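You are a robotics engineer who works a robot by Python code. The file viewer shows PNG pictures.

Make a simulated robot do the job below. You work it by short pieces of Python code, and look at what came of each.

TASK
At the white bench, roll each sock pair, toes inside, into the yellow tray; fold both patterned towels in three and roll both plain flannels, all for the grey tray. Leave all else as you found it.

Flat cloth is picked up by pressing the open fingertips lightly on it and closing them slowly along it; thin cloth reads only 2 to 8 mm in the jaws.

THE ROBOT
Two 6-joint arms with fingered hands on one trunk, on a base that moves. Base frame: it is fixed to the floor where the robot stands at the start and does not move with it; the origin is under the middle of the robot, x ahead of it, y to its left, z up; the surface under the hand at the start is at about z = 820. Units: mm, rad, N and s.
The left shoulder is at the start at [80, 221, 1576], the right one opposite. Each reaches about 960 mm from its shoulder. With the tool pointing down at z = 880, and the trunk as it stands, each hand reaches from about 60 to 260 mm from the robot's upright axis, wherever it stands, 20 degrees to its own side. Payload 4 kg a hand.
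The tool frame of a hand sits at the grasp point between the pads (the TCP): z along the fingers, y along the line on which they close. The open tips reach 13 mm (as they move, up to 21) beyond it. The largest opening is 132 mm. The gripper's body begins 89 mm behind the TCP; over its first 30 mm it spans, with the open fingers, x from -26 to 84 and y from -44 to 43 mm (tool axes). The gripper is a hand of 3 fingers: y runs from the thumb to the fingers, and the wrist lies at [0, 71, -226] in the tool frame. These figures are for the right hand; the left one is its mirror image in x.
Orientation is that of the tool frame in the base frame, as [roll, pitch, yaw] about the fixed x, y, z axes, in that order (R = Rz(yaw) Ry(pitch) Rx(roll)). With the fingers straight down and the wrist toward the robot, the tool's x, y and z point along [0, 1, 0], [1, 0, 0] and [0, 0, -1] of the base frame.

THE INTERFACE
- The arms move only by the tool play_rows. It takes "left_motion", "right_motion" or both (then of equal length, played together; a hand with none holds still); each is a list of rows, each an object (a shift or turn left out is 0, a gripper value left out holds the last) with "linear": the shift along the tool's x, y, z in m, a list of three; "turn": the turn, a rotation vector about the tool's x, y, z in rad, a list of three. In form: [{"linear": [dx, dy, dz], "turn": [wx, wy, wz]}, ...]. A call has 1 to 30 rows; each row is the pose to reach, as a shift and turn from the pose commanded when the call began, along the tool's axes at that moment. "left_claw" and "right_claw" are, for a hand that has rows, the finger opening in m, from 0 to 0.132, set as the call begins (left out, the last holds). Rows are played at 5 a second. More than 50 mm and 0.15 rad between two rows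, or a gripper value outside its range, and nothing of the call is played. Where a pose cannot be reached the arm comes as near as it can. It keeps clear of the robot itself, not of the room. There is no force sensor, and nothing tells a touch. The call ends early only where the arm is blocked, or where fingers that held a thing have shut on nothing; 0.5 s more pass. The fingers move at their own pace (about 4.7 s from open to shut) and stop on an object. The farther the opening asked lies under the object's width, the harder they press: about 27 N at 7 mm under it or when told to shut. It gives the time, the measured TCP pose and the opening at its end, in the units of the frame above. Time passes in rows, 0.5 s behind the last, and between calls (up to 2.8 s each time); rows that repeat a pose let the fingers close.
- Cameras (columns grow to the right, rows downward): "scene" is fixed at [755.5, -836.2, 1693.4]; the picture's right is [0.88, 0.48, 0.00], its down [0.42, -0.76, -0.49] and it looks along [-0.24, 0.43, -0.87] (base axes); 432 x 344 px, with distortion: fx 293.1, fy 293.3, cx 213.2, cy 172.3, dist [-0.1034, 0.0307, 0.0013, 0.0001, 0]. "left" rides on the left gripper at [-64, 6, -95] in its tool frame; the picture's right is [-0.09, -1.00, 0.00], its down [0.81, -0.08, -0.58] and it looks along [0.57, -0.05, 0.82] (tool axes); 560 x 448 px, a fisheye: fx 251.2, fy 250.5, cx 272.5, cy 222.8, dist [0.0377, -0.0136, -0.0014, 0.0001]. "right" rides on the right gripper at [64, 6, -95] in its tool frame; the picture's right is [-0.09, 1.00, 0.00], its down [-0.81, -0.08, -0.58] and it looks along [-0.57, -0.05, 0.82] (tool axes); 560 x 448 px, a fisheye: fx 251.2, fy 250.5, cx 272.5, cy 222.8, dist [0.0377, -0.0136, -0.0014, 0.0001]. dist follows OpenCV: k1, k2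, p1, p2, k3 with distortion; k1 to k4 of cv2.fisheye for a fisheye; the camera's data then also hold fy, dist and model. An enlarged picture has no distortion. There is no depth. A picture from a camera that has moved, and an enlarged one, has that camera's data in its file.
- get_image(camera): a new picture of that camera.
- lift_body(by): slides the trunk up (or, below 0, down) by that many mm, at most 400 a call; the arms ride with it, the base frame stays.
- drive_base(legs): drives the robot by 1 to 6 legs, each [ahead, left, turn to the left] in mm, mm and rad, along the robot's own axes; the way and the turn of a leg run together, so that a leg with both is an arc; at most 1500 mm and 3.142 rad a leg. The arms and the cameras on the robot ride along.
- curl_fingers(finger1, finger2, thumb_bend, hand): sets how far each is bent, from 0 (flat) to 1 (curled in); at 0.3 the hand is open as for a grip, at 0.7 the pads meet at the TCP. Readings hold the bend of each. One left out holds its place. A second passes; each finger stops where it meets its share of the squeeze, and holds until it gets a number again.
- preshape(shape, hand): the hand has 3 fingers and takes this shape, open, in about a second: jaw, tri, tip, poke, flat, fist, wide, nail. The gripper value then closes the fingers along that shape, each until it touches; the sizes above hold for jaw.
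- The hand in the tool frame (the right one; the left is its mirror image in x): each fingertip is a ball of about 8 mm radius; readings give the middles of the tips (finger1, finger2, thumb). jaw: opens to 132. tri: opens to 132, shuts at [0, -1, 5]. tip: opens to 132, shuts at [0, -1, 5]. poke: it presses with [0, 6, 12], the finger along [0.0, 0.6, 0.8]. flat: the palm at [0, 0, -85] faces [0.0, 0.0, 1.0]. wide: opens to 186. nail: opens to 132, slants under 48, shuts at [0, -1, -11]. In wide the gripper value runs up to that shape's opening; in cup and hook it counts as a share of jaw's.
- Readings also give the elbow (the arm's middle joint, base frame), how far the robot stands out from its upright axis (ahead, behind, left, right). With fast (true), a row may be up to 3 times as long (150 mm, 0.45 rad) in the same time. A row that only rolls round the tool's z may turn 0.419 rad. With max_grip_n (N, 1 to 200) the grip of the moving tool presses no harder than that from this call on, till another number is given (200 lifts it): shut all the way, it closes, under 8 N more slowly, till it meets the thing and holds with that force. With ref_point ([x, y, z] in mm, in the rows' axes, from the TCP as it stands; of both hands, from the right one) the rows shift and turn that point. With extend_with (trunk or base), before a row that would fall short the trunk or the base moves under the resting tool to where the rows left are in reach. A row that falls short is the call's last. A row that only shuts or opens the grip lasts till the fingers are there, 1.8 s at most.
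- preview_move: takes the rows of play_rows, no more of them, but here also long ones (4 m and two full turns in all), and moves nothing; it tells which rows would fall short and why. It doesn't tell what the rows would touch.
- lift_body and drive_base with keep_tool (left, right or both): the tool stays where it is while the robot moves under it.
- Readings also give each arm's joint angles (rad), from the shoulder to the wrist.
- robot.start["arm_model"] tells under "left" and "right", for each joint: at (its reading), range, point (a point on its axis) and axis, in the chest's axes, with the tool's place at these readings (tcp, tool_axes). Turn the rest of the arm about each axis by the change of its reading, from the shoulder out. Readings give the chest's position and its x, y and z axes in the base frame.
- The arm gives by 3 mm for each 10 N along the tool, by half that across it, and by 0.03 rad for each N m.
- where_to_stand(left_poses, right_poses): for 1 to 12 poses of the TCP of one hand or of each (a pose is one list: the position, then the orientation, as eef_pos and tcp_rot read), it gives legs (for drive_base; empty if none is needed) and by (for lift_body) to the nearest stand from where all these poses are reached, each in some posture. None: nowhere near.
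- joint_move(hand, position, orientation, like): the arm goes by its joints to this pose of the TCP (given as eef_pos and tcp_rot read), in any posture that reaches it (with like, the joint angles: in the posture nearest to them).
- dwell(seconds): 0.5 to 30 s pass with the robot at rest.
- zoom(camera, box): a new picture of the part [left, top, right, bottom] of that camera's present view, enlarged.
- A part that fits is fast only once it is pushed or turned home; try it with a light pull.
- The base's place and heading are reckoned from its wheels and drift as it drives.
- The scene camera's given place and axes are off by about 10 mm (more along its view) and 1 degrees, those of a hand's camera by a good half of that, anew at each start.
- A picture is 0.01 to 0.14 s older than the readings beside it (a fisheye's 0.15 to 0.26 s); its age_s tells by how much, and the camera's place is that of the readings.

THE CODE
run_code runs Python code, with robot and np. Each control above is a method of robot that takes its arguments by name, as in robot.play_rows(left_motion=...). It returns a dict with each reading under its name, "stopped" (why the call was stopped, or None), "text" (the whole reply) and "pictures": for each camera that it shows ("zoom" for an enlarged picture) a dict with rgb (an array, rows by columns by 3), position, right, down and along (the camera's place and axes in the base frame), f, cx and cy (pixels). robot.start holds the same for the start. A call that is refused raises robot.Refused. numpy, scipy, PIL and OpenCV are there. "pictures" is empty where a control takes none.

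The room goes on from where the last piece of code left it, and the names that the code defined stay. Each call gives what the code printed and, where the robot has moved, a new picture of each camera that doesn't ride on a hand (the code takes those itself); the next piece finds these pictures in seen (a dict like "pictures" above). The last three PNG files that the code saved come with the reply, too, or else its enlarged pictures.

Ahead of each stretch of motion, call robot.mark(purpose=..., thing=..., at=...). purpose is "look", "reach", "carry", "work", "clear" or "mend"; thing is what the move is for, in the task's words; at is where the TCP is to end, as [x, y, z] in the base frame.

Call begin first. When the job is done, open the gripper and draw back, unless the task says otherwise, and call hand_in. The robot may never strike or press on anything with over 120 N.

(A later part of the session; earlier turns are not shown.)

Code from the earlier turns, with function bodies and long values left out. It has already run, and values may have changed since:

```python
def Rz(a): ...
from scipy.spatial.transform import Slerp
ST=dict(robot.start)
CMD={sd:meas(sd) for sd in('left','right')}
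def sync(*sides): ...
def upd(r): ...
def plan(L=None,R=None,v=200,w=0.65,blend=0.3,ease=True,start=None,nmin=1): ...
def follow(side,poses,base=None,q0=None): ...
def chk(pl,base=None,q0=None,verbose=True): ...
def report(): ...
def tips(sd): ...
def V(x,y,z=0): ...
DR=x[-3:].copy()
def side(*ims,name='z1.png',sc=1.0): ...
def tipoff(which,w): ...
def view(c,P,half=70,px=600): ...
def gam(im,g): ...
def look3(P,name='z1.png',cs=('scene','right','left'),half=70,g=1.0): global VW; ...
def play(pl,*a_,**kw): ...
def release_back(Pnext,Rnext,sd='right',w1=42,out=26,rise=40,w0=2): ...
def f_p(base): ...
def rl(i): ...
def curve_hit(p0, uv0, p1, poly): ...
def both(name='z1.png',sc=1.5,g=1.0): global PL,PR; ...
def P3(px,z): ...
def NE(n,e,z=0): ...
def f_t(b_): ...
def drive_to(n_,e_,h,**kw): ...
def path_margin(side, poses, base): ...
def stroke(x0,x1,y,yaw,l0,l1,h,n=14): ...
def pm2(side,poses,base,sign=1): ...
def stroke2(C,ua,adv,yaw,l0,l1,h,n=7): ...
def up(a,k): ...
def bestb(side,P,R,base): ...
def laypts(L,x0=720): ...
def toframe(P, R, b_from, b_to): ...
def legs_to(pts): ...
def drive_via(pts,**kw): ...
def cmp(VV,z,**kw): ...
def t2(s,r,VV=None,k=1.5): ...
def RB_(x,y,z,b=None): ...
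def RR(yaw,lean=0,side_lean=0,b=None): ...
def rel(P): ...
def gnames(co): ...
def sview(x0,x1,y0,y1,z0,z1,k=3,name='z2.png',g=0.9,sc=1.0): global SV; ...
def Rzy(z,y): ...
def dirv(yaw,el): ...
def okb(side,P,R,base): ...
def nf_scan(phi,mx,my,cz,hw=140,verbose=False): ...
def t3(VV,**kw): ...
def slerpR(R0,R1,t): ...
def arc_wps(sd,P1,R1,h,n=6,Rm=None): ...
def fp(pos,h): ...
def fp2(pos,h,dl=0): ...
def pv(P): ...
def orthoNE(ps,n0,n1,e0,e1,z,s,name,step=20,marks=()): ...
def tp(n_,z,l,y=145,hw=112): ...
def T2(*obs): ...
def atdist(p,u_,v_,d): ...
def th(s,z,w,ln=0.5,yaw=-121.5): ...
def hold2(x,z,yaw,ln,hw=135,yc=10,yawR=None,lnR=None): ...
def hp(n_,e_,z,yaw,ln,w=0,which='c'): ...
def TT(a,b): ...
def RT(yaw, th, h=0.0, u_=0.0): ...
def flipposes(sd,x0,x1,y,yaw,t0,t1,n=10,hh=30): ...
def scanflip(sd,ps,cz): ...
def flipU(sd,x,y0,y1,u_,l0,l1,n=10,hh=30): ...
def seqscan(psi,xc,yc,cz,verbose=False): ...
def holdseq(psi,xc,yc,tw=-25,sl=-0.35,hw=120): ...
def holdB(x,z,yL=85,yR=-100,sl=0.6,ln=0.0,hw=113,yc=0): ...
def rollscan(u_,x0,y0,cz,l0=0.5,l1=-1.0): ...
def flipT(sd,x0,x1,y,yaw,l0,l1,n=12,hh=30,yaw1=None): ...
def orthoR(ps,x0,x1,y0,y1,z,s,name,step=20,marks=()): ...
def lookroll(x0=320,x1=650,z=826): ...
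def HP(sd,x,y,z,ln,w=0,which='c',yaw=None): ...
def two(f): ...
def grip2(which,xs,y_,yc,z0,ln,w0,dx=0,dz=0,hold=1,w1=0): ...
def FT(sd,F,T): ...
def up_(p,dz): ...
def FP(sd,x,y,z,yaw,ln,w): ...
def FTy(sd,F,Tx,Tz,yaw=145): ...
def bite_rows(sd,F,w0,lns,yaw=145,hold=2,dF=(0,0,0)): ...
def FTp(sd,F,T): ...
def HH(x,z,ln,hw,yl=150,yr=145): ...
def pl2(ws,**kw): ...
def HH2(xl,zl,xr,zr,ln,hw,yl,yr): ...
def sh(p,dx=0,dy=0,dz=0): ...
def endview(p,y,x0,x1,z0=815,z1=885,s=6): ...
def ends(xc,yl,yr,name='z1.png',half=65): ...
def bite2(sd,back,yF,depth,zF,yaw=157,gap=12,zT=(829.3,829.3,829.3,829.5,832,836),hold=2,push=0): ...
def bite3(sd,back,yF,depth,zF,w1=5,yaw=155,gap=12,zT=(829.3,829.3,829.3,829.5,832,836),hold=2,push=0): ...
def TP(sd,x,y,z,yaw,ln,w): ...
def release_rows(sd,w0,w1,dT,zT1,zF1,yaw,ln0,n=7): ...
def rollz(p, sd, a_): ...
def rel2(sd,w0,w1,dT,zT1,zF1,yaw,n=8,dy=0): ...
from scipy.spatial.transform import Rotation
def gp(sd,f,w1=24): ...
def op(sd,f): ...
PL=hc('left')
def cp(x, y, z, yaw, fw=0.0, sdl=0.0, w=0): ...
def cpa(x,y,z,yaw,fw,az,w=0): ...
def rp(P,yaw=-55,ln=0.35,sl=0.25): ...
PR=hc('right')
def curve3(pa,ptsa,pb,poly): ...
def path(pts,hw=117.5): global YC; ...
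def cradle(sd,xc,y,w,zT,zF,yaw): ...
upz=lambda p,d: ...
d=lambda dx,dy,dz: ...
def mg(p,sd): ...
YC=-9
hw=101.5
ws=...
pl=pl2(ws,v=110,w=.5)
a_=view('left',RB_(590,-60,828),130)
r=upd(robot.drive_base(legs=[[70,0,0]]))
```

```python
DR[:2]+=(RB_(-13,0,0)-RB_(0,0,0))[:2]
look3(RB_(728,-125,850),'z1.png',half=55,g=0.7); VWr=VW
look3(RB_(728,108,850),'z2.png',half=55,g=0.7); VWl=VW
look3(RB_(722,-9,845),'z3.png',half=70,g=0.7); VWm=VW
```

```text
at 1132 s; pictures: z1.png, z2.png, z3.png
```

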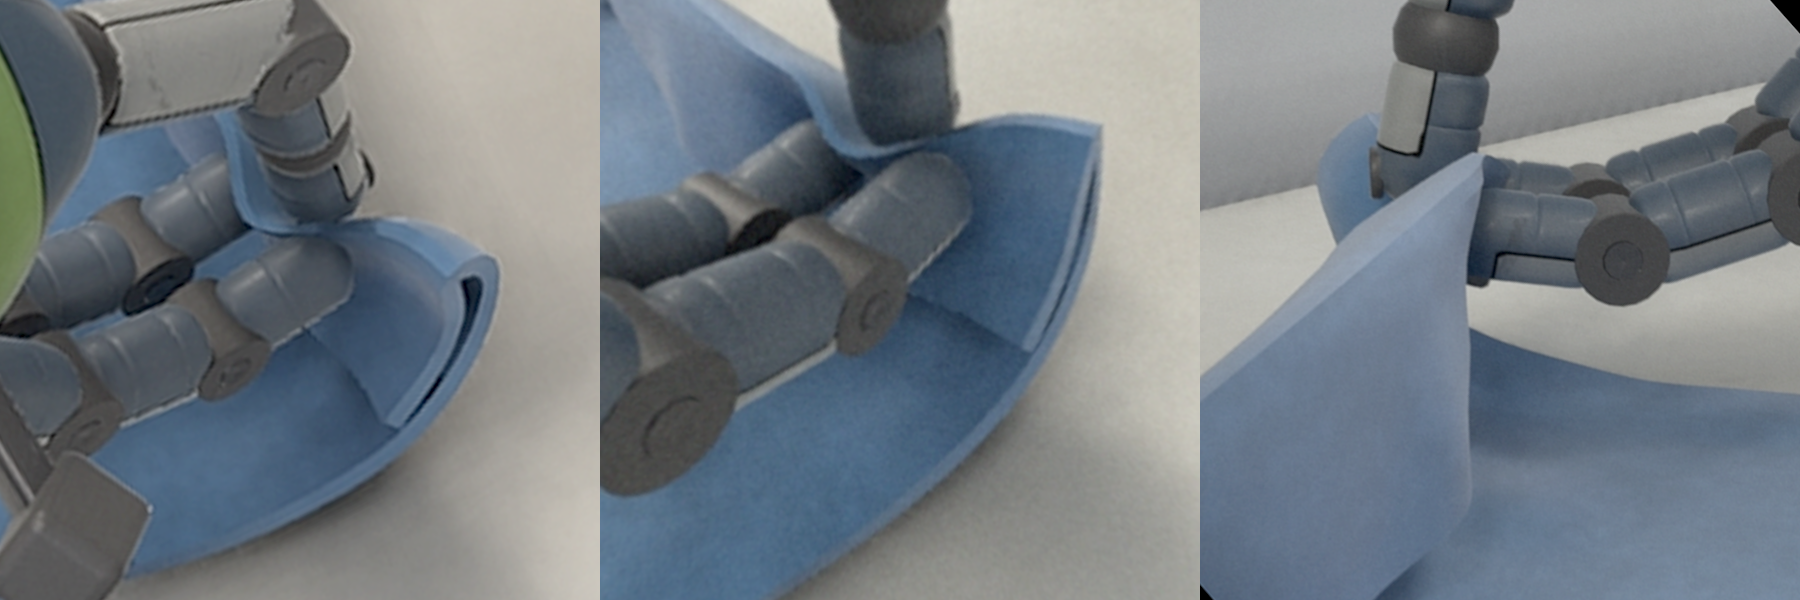

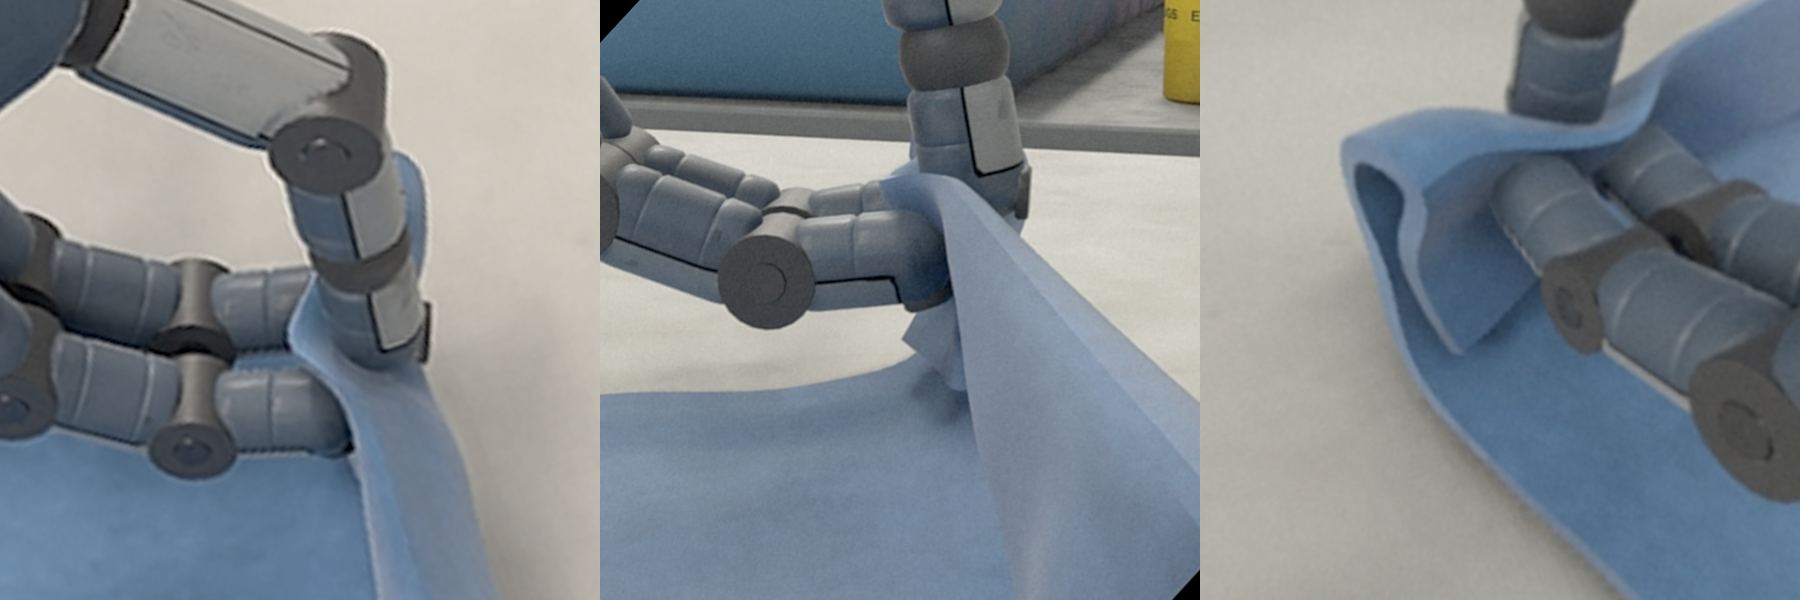

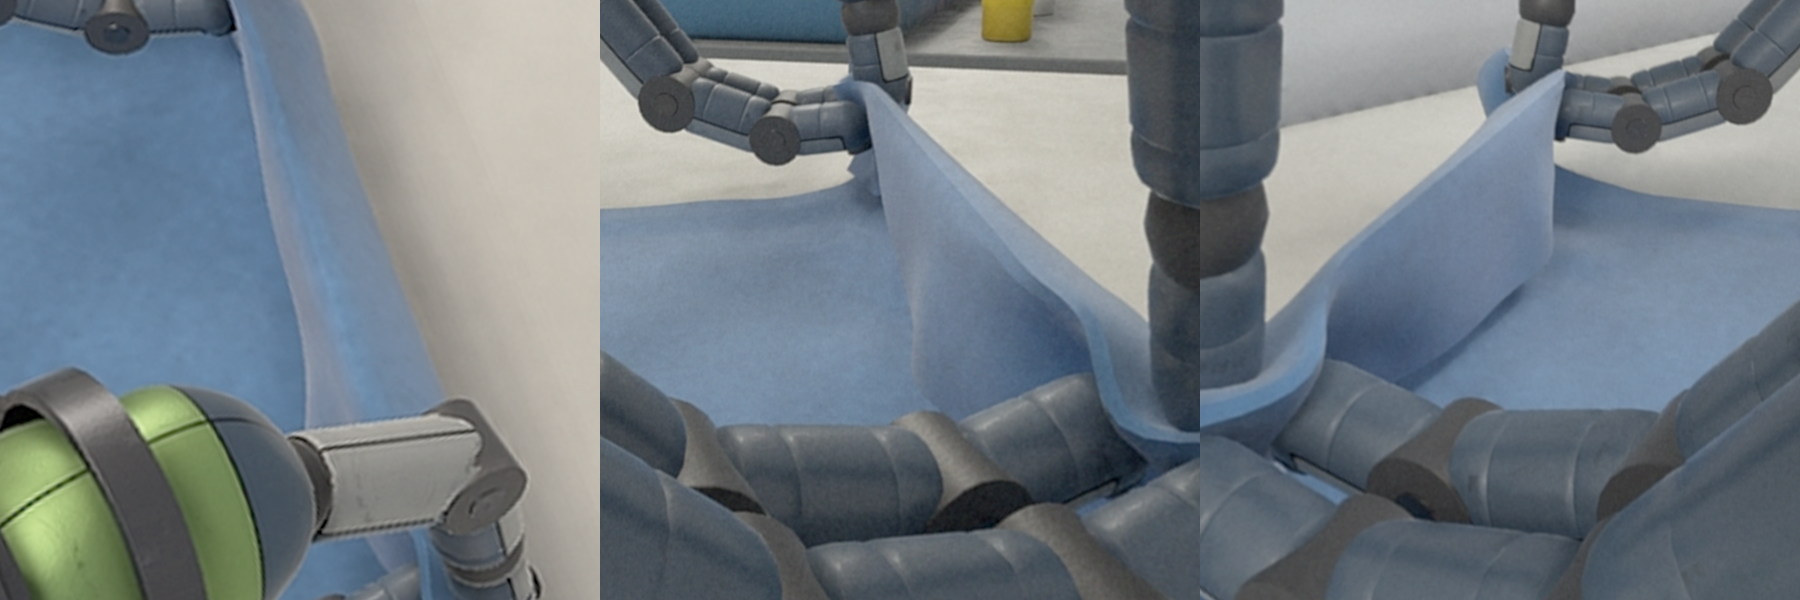

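```python
X,e=t3(VWl,right=(903,342),left=(1458,352)); print('left corner',rel(X).round(1),e)
X,e=t3(VWr,scene=(392,428),right=(1030,350)); print('right corner',rel(X).round(1),e)
X,e=t3(VWr,scene=(492,258),right=(1101,126)); print('right apex',rel(X).round(1),e)
print(curve3(VWm['left'],[(1410,382),(1460,335),(1520,288),(1552,258)],VWm['right'],[(868,175),(885,230),(900,290),(915,370),(935,410),(990,440)]))
print(curve3(VWm['left'],[(1350,240),(1400,200),(1460,150),(1520,100)],VWm['right'],[(860,90),(900,135),(960,205),(1030,280),(1080,330)]))
```

```text
left corner [730.4 116.4 839.6] [0.5 0.5]
right corner [ 734.1 -154.5  854.6] [4. 4.]
right apex [ 755.5 -142.8  881.6] [3.8 3.8]
[[727.2  35.7 847.6   0. ]
 [724.9  12.1 845.9   0. ]
 [721.  -24.7 841.1   0. ]
 [719.1 -50.  839.8   1. ]]
[[726.1  55.5 882.2   2. ]
 [723.6  42.1 884.7   1.6]
 [719.9  22.5 888.3   1.2]
 [715.3  -1.7 892.8   0.6]]
at 1132 s; pictures: none, as the robot has not moved
```

```python
print([rel(CMD[sd][0]+CMD[sd][1]@V(0,0,5)).round(1) for sd in CMD])
ws=[HH(726,855,.74,hw,162,162),HH(717,849.5,.69,hw,161,161),HH(705,843.5,.62,hw,160,160),HH(695,838.8,.56,hw,160,160)]
pl=pl2(ws,v=32,w=.13); chk(pl)
Qs,Ms,Es=follow('left',pl['left']); print(Qs[:,3].round(2))
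robot.mark(purpose='work',thing='blue flannel',at=[float(v) for v in pl['left'][-1][0]])
play(pl)
for sd in('left','right'): print(sd,[rel(t).round(1) for t in tips(sd)])
look3(RB_(705,-125,835),'z1.png',half=55,g=0.7); VWr=VW
look3(RB_(705,108,835),'z2.png',half=55,g=0.7); VWl=VW
look3(RB_(700,-9,835),'z3.png',half=70,g=0.7); VWm=VW
```

```text
[array([730.6,  86.3, 868.1]), array([ 730.8, -113.6,  868.1])]
left rows 13 min margin 0.47 at 0 [-0.17  0.22  1.17  2.4  -0.14  0.73] end [-0.15  0.2   1.26  0.77 -0.28  2.33] max dq 0.19 elbow zmin 1073
right rows 13 min margin 0.73 at 0 [-0.12  0.21  1.19  2.14 -0.18  0.99] end [-0.11  0.19  1.27  0.84 -0.31  2.25] max dq 0.15 elbow zmin 1073
[2.4  2.26 2.07 1.89 1.72 1.54 1.37 1.21 1.08 0.96 0.85 0.79 0.77]
  left [ 667.  -103.2  842.7] err [ 0.9 -1.  -0.3] 0.004 w 1.9 q [-0.14  0.19  1.27  0.78 -0.28  2.32] |  right [ 731.  -295.4  843.2] err [0.5 1.2 0.2] 0.003 w 0.0 q [-0.12  0.18  1.28  0.83 -0.3   2.26] | t 1134.9
left [array([694.4, 104.8, 837.8]), array([687.1,  82. , 835.9]), array([703.1,  89.7, 844.3])]
right [array([ 698.8, -120.5,  839.5]), array([688.4, -99.4, 838. ]), array([ 705.8, -105.5,  847.2])]
at 1135 s; pictures: scene, z1.png, z2.png, z3.png
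```

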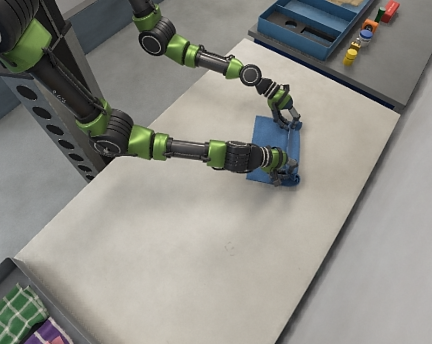

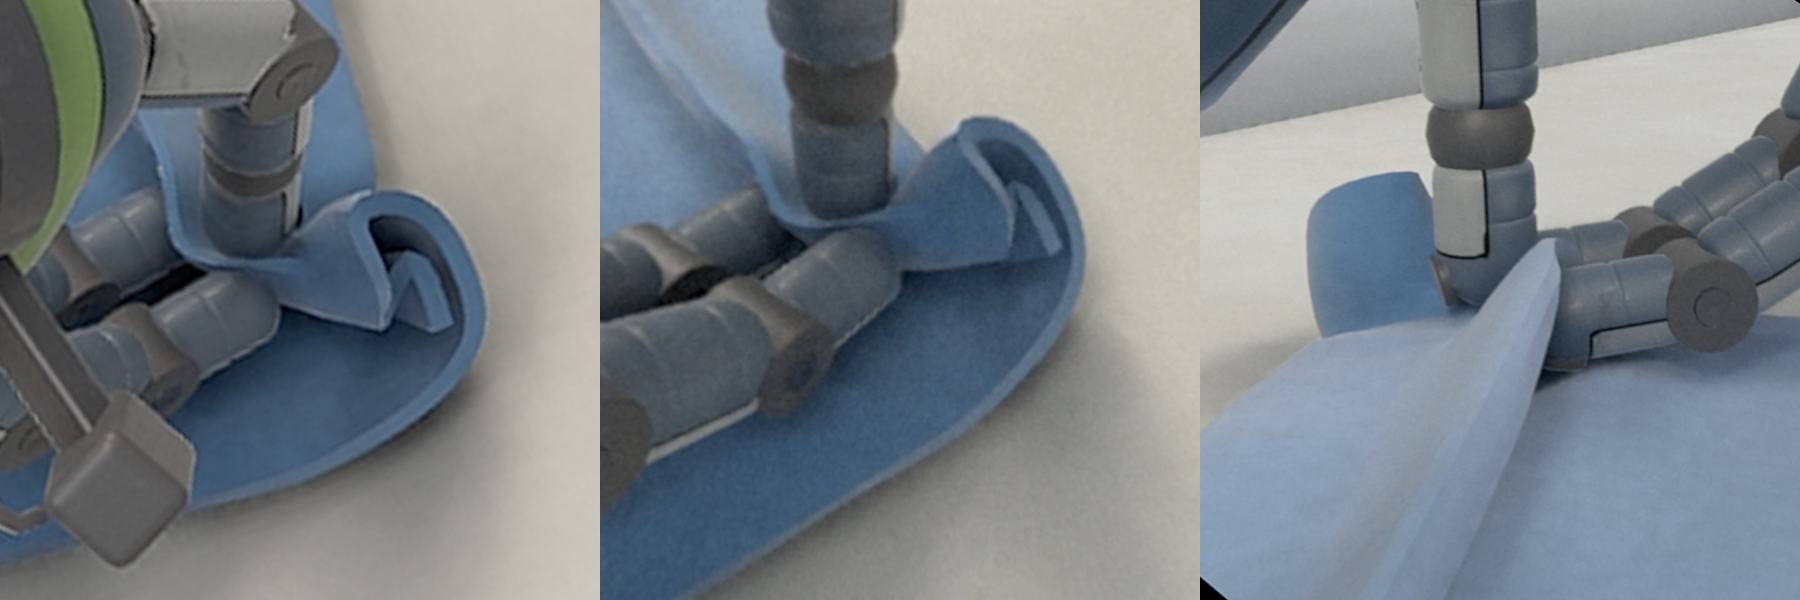

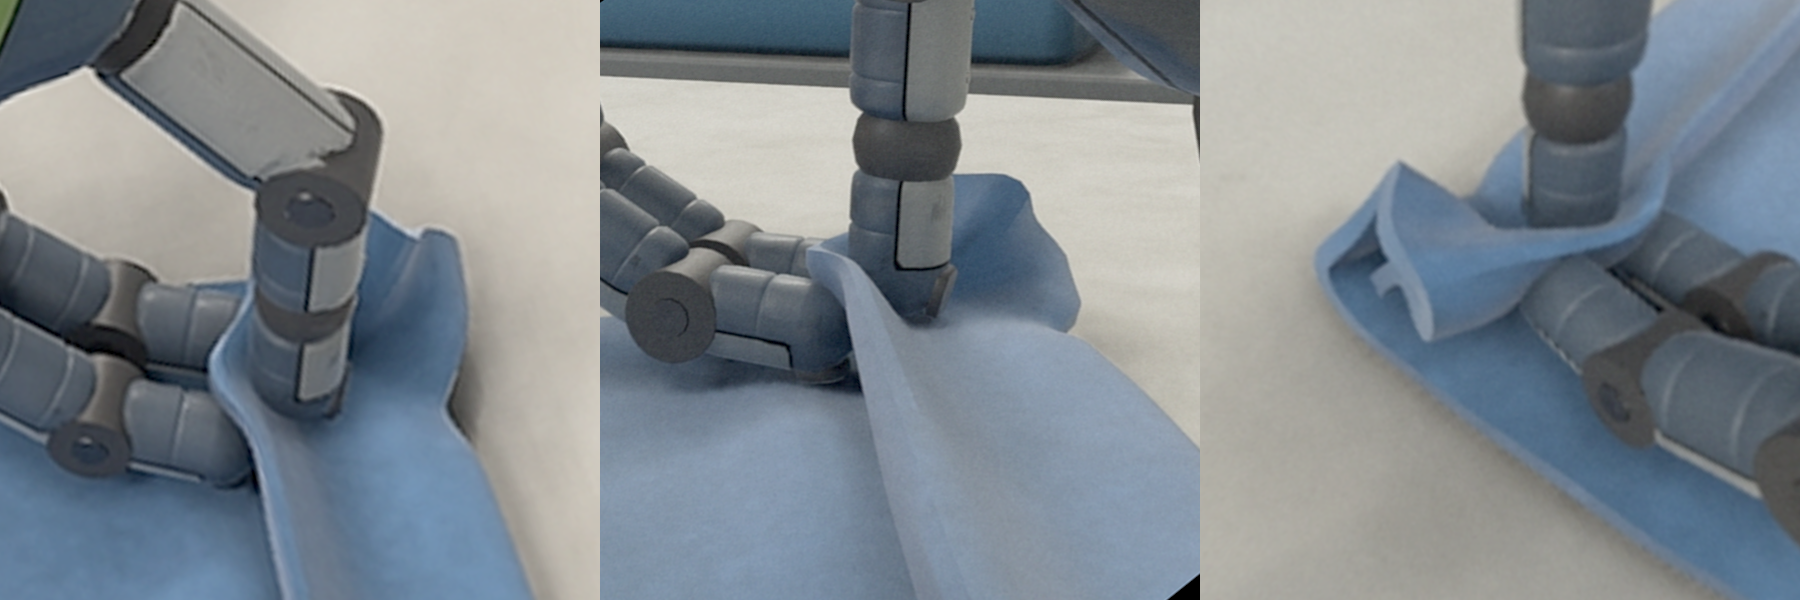

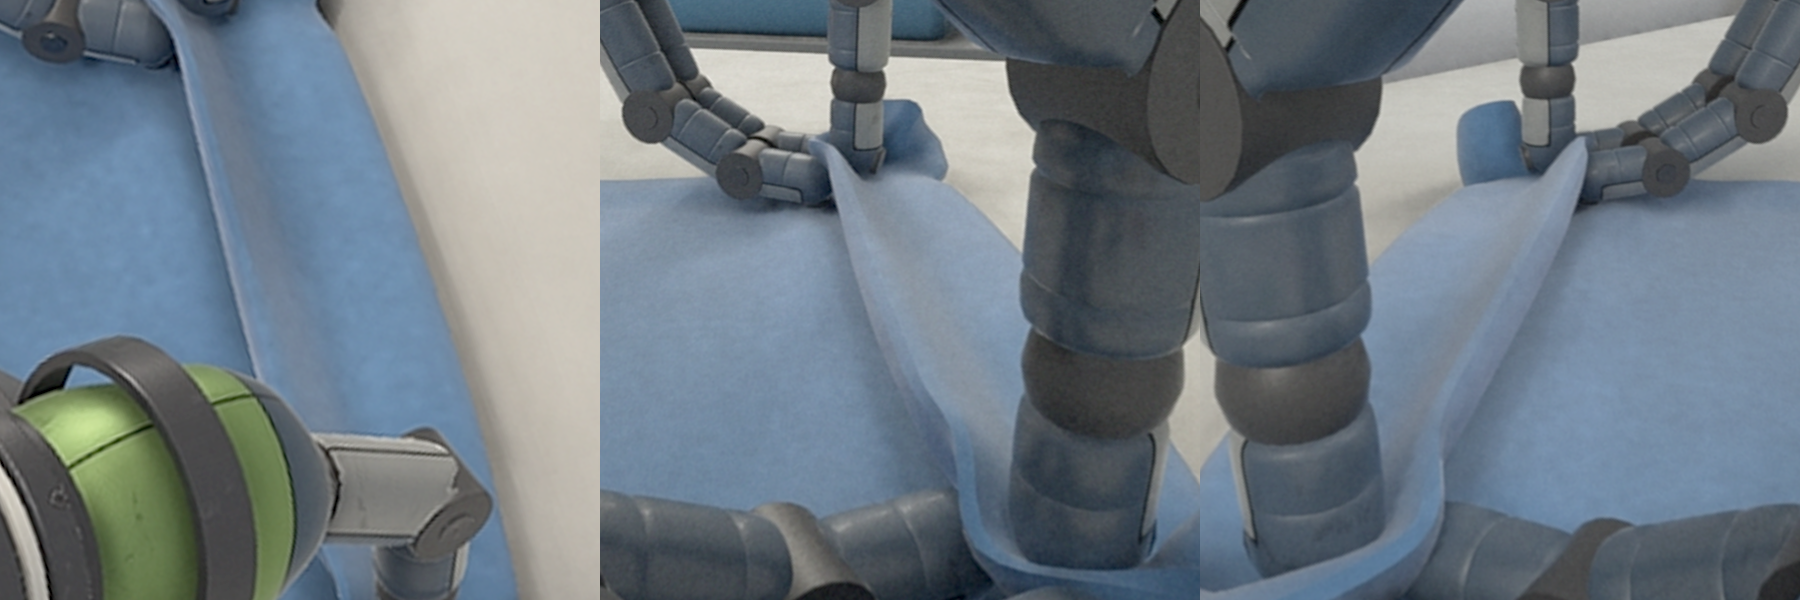

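```python
n=10; rows={}
for sd,s_ in(('left',1),('right',-1)):
    T0=rel(CMD[sd][0]+CMD[sd][1]@tipoff('t',1)); print(T0); r_=[]
    for i in range(1,n+1):
        f=i/n; w=1+52*f
        xt=T0[0]+np.interp(f,[0,.3,1],[0,-3,-3]); zt=np.interp(f,[0,.25,.6,1],[T0[2],845,840.5,840]); zf=np.interp(f,[0,.2,.6,1],[834.8,835.3,835.5,836])
        ln=np.arcsin((zt-zf)/(w+16.5)); r_.append(TP(sd,xt,s_*(T0[1]-YC)+2*f,zt,160-3*f,ln,w)); print(round(ln,2),end=' ')
    rows[sd]=r_
chk(rows)
robot.mark(purpose='clear',thing='blue flannel',at=[float(v) for v in rows['left'][-1][0]])
play(rows,lc=53,rc=53)
for sd in('left','right'): print(sd,[rel(t).round(1) for t in tips(sd)])
look3(RB_(695,-125,835),'z1.png',half=55,g=0.7); VWr=VW
look3(RB_(695,108,835),'z2.png',half=55,g=0.7); VWl=VW
both('z3.png',1.3)
```

```text
[701.82093496  90.01429002 844.00430334]
0.42 0.35 0.28 0.2 0.15 0.1 0.09 0.08 0.07 0.06 [ 701.82093496 -107.9513767   844.00430334]
0.42 0.35 0.28 0.2 0.15 0.1 0.09 0.08 0.07 0.06 left rows 10 min margin 0.16 at 5 [-0.17  0.37  1.2   0.22 -0.79  2.84] end [-0.16  0.37  1.21  0.22 -0.85  2.82] max dq 0.09 elbow zmin 1078
right rows 10 min margin 0.21 at 5 [-0.13  0.36  1.21  0.25 -0.8   2.8 ] end [-0.13  0.36  1.22  0.25 -0.86  2.78] max dq 0.10 elbow zmin 1077
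  left [638.3 -98.6 842.3] err [ 0.8  0.1 -0.2] 0.003 w 53.3 q [-0.16  0.36  1.23  0.22 -0.86  2.82] |  right [ 710.6 -316.4  841.8] err [ 0.9  0.1 -0.7] 0.006 w 53.5 q [-0.13  0.36  1.23  0.25 -0.87  2.78] | t 1137.7
left [array([640.1, 130.4, 833.7]), array([630.6, 107.9, 834.9]), array([700.9,  91.2, 841.2])]
right [array([ 640.1, -148.9,  835.3]), array([ 630.7, -126.1,  835.2]), array([ 700.4, -109.9,  839.6])]
at 1138 s; pictures: scene, z1.png, z2.png, z3.png
```

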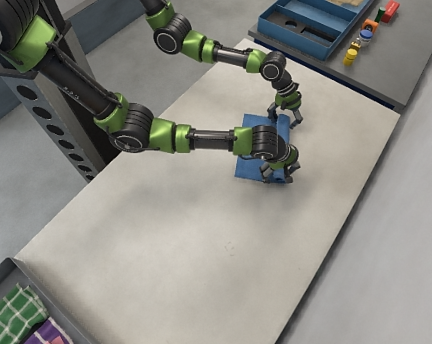

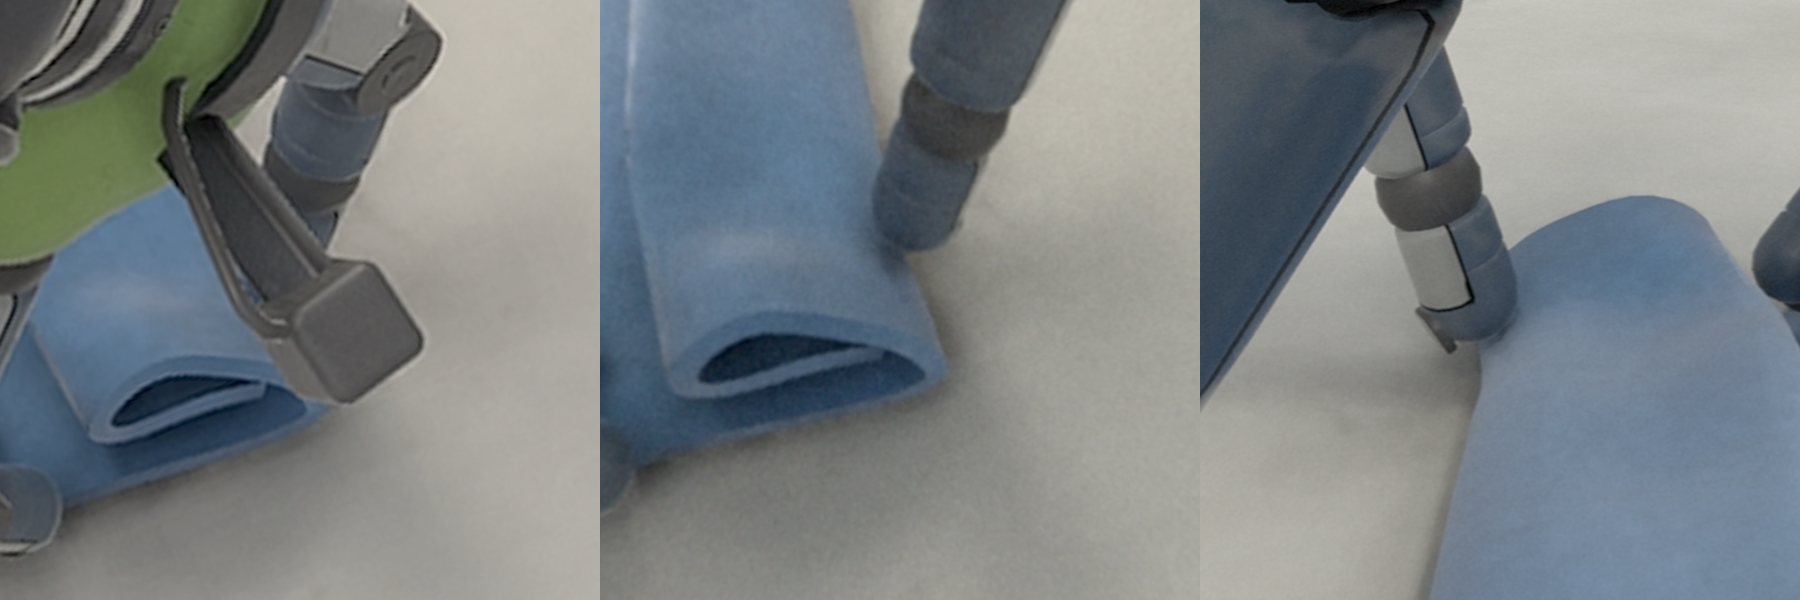

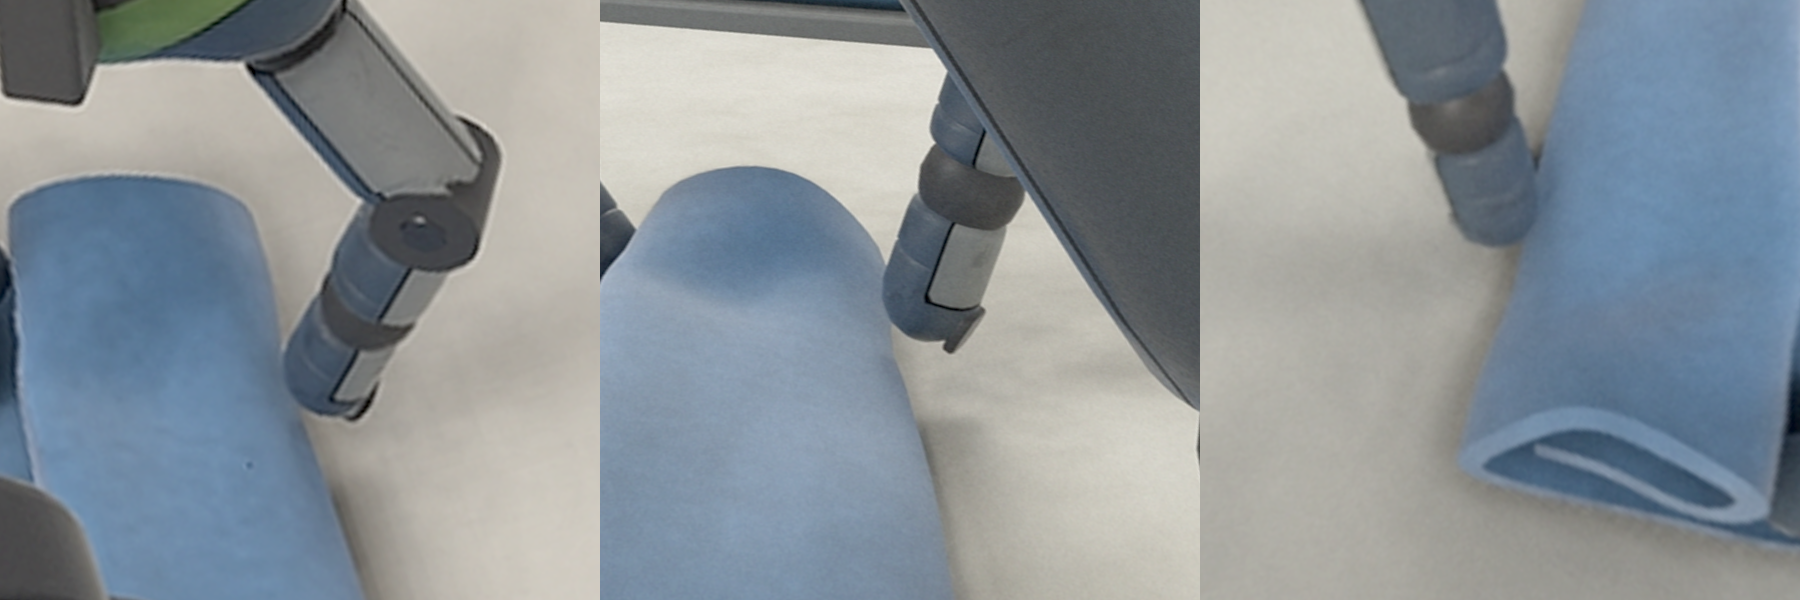

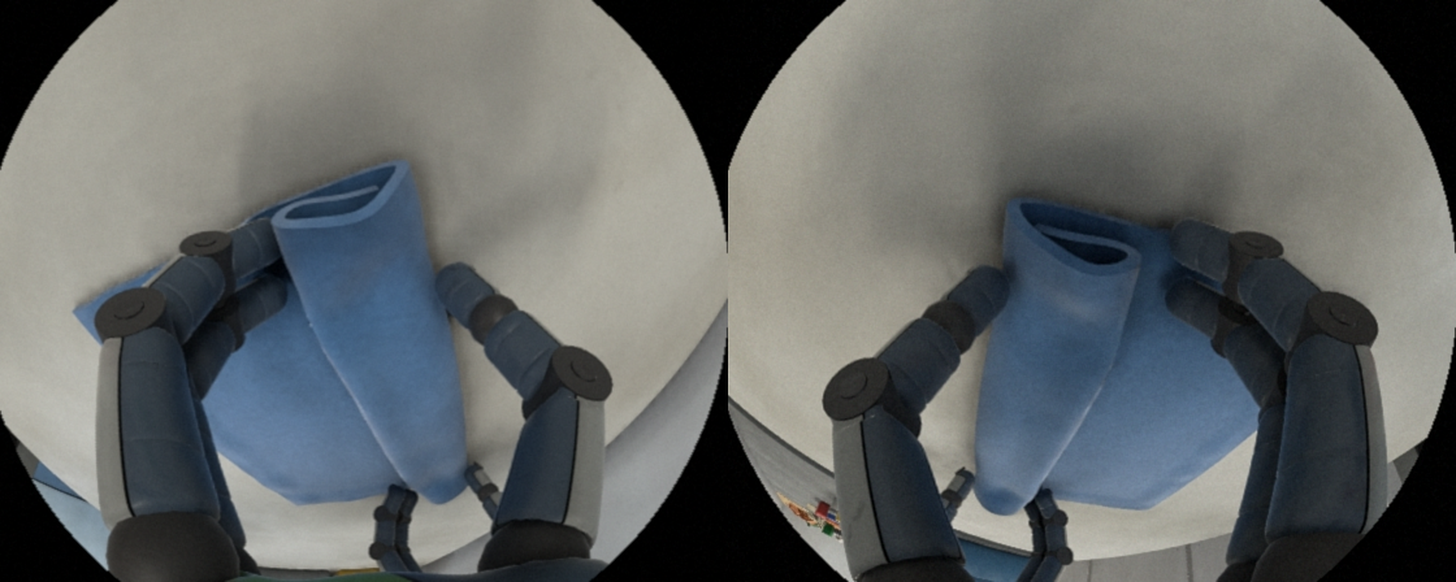

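```python
lookroll(490,740,830); ends(668,128,-147,'z1.png',half=60)
```

```text
(527, 562, 3)
at 1138 s; pictures: z3.png, z2.png, z1.png
```

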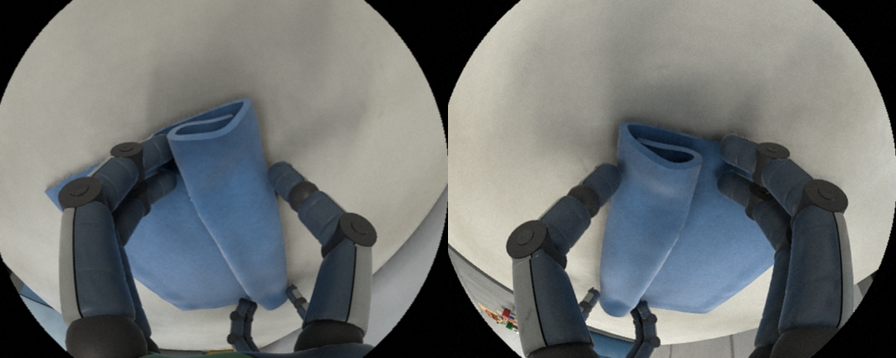

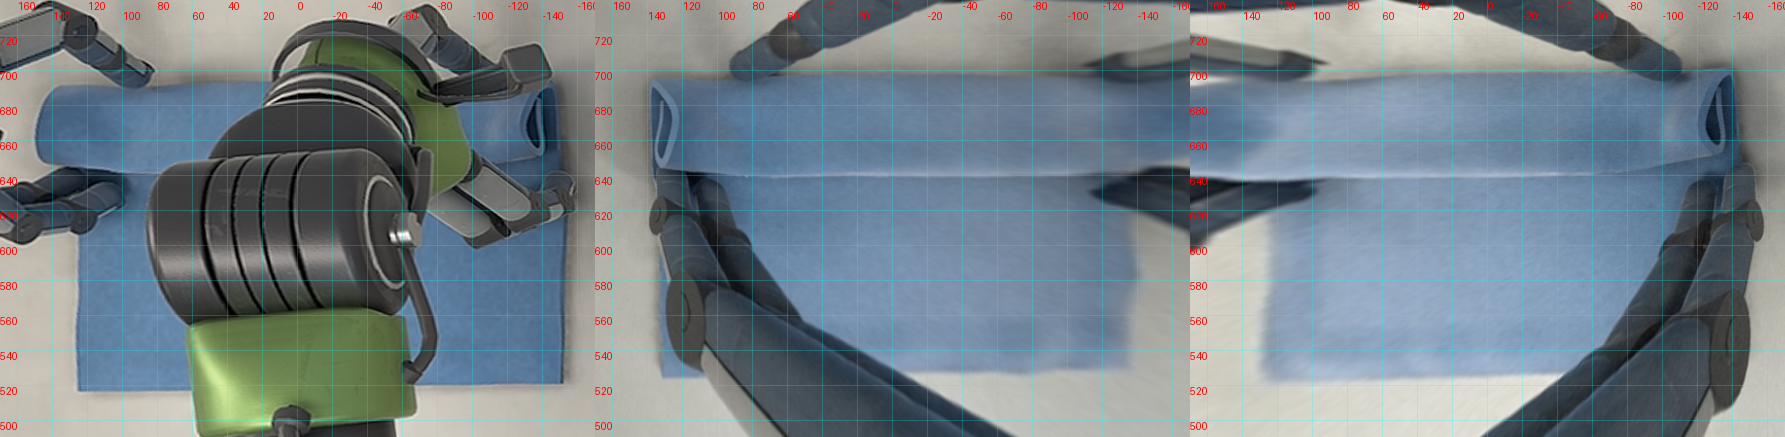

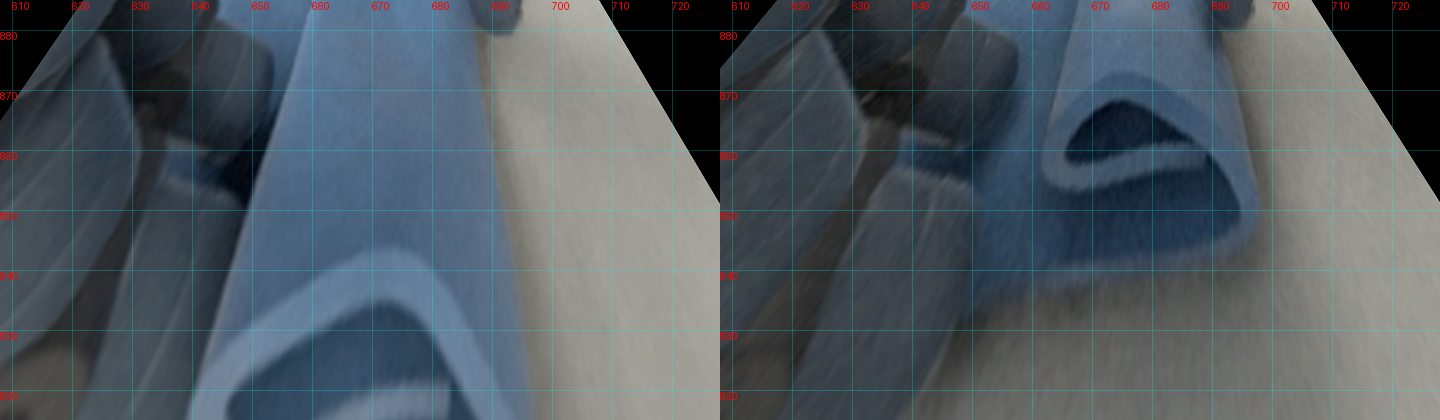

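```python
YC=-3
B={'left':bite3('left',696,104,34,838.3,w1=7,yaw=157),'right':bite3('right',698,104,34,838.3,w1=7,yaw=157)}
print([round(B[s][1],1) for s in B])
W={}
for sd in B:
    p=B[sd][0]
    W[sd]=[(CMD[sd][0]+d(-6,0,11),CMD[sd][1]),((CMD[sd][0]+p[0])/2+d(-6,0,27),Slerp([0,1],Rotation.from_matrix([CMD[sd][1],p[1]]))(0.5).as_matrix()),upz(p,20),p]
pl=plan(L=W['left'],R=W['right'],v=55,w=.4); chk(pl)
robot.mark(purpose='reach',thing='blue flannel',at=[float(v) for v in B['left'][0][0]])
play(pl,lc=B['left'][1],rc=B['right'][1])
for sd in('left','right'): print(sd,[rel(t).round(1) for t in tips(sd)])
both('z1.png',1.3); orthoR([PL,PR],500,740,-170,170,830,2.4,'z2.png')
```

```text
[np.float64(34.3), np.float64(34.3)]
left rows 10 min margin 0.10 at 6 [-0.2   0.61  0.89  0.12 -1.    2.9 ] end [-0.2   0.63  0.81  0.12 -0.94  2.89] max dq 0.12 elbow zmin 1095
right rows 10 min margin 0.11 at 6 [-0.19  0.62  0.89  0.12 -1.    2.89] end [-0.19  0.64  0.8   0.13 -0.94  2.88] max dq 0.12 elbow zmin 1094
  left [ 661.4 -106.7  839.7] err [ 1.  -0.   0.9] 0.006 w 33.8 q [-0.2   0.62  0.84  0.13 -0.95  2.88] |  right [ 722.5 -284.3  840.1] err [1.1 0.2 1.3] 0.004 w 34.1 q [-0.2   0.63  0.82  0.13 -0.95  2.89] | t 1140.1
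left [array([667.1, 112.3, 839.2]), array([657.8,  90.7, 839.3]), array([709.4,  80.5, 831. ])]
right [array([ 670.2, -118.1,  839.2]), array([659.7, -96. , 840. ]), array([711.6, -87.3, 832. ])]
at 1140 s; pictures: scene, z1.png, z2.png
```

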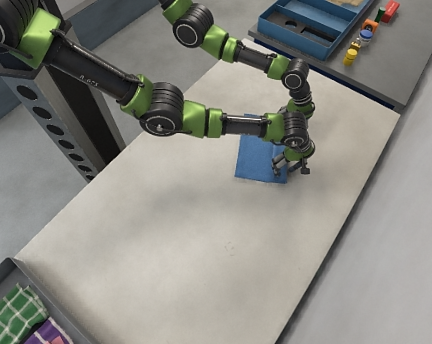

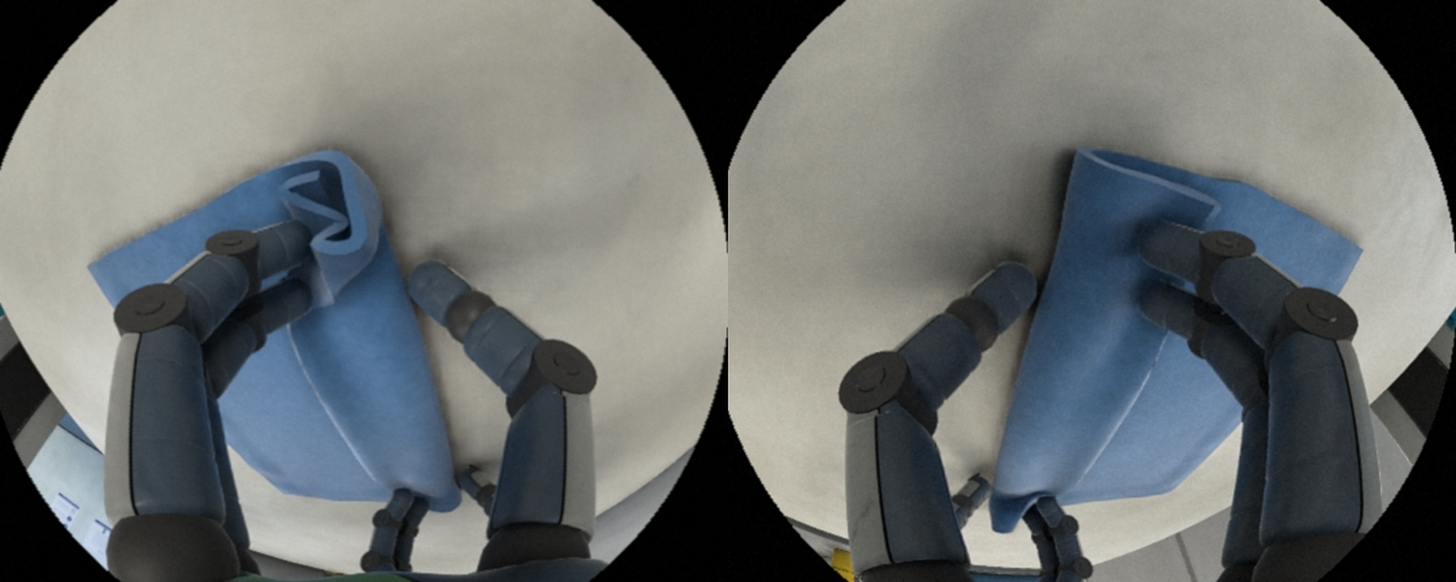

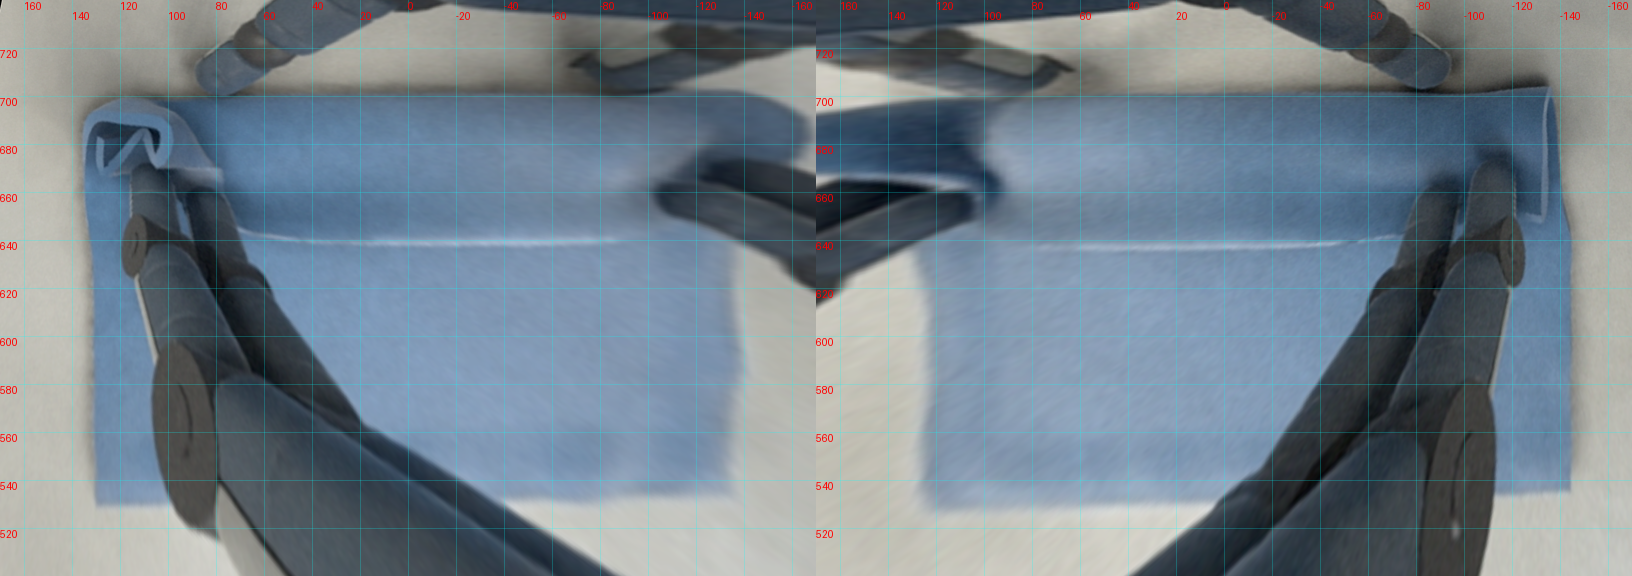

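```python
look3(RB_(672,110,838),'z1.png',half=50,g=0.7); VWl=VW
```

```text
at 1140 s; pictures: z1.png
```

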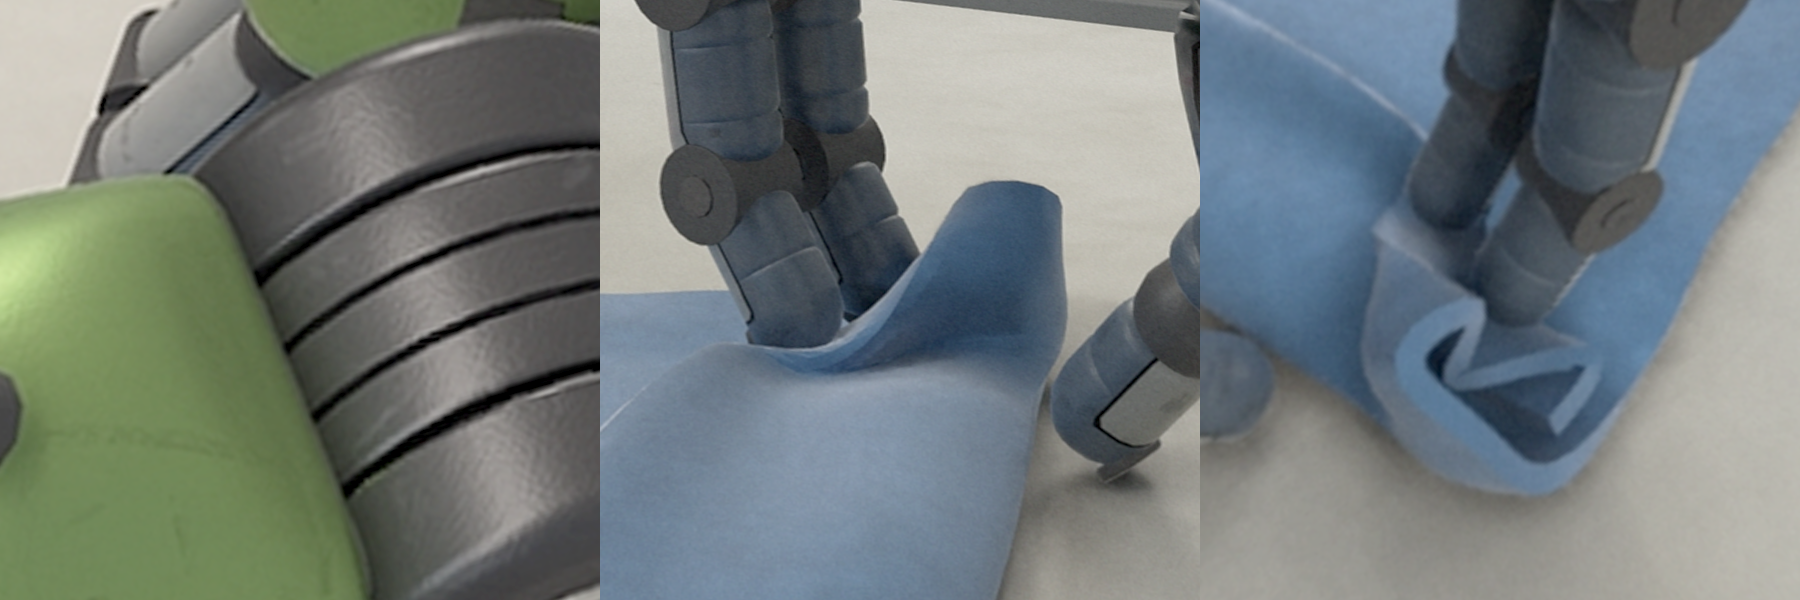

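```python
rows=[]
for (x,y,z,w) in [(657,105,840,39),(651,107,842,45),(645,109,847,50),(641,110,854,52),(639,110,862,52),(641,109,869,52),(646,108,873,52)]:
    rows.append(FP('left',x,y,z,157,-0.15,w))
pl={'left':rows}; chk(pl)
robot.mark(purpose='mend',thing='blue flannel',at=[float(v) for v in rows[-1][0]])
play(pl,lc=52)
look3(RB_(672,110,838),'z1.png',half=50,g=0.7); both('z3.png',1.3); orthoR([PL,PR],500,740,-170,170,830,2.4,'z2.png')
```

```text
left rows 7 min margin 0.09 at 6 [-0.2   0.55  1.05  0.12 -1.06  2.91] end [-0.2   0.55  1.05  0.12 -1.06  2.91] max dq 0.05 elbow zmin 1130
  left [ 653.1 -108.2  872.9] err [0.5 0.4 0. ] 0.005 w 52.3 q [-0.2   0.55  1.06  0.12 -1.08  2.91] |  right [ 722.6 -284.2  840. ] err [1.2 0.3 1.2] 0.005 w 33.8 q [-0.2   0.63  0.83  0.13 -0.95  2.89] | t 1142.1
at 1142 s; pictures: scene, z1.png, z3.png, z2.png
```

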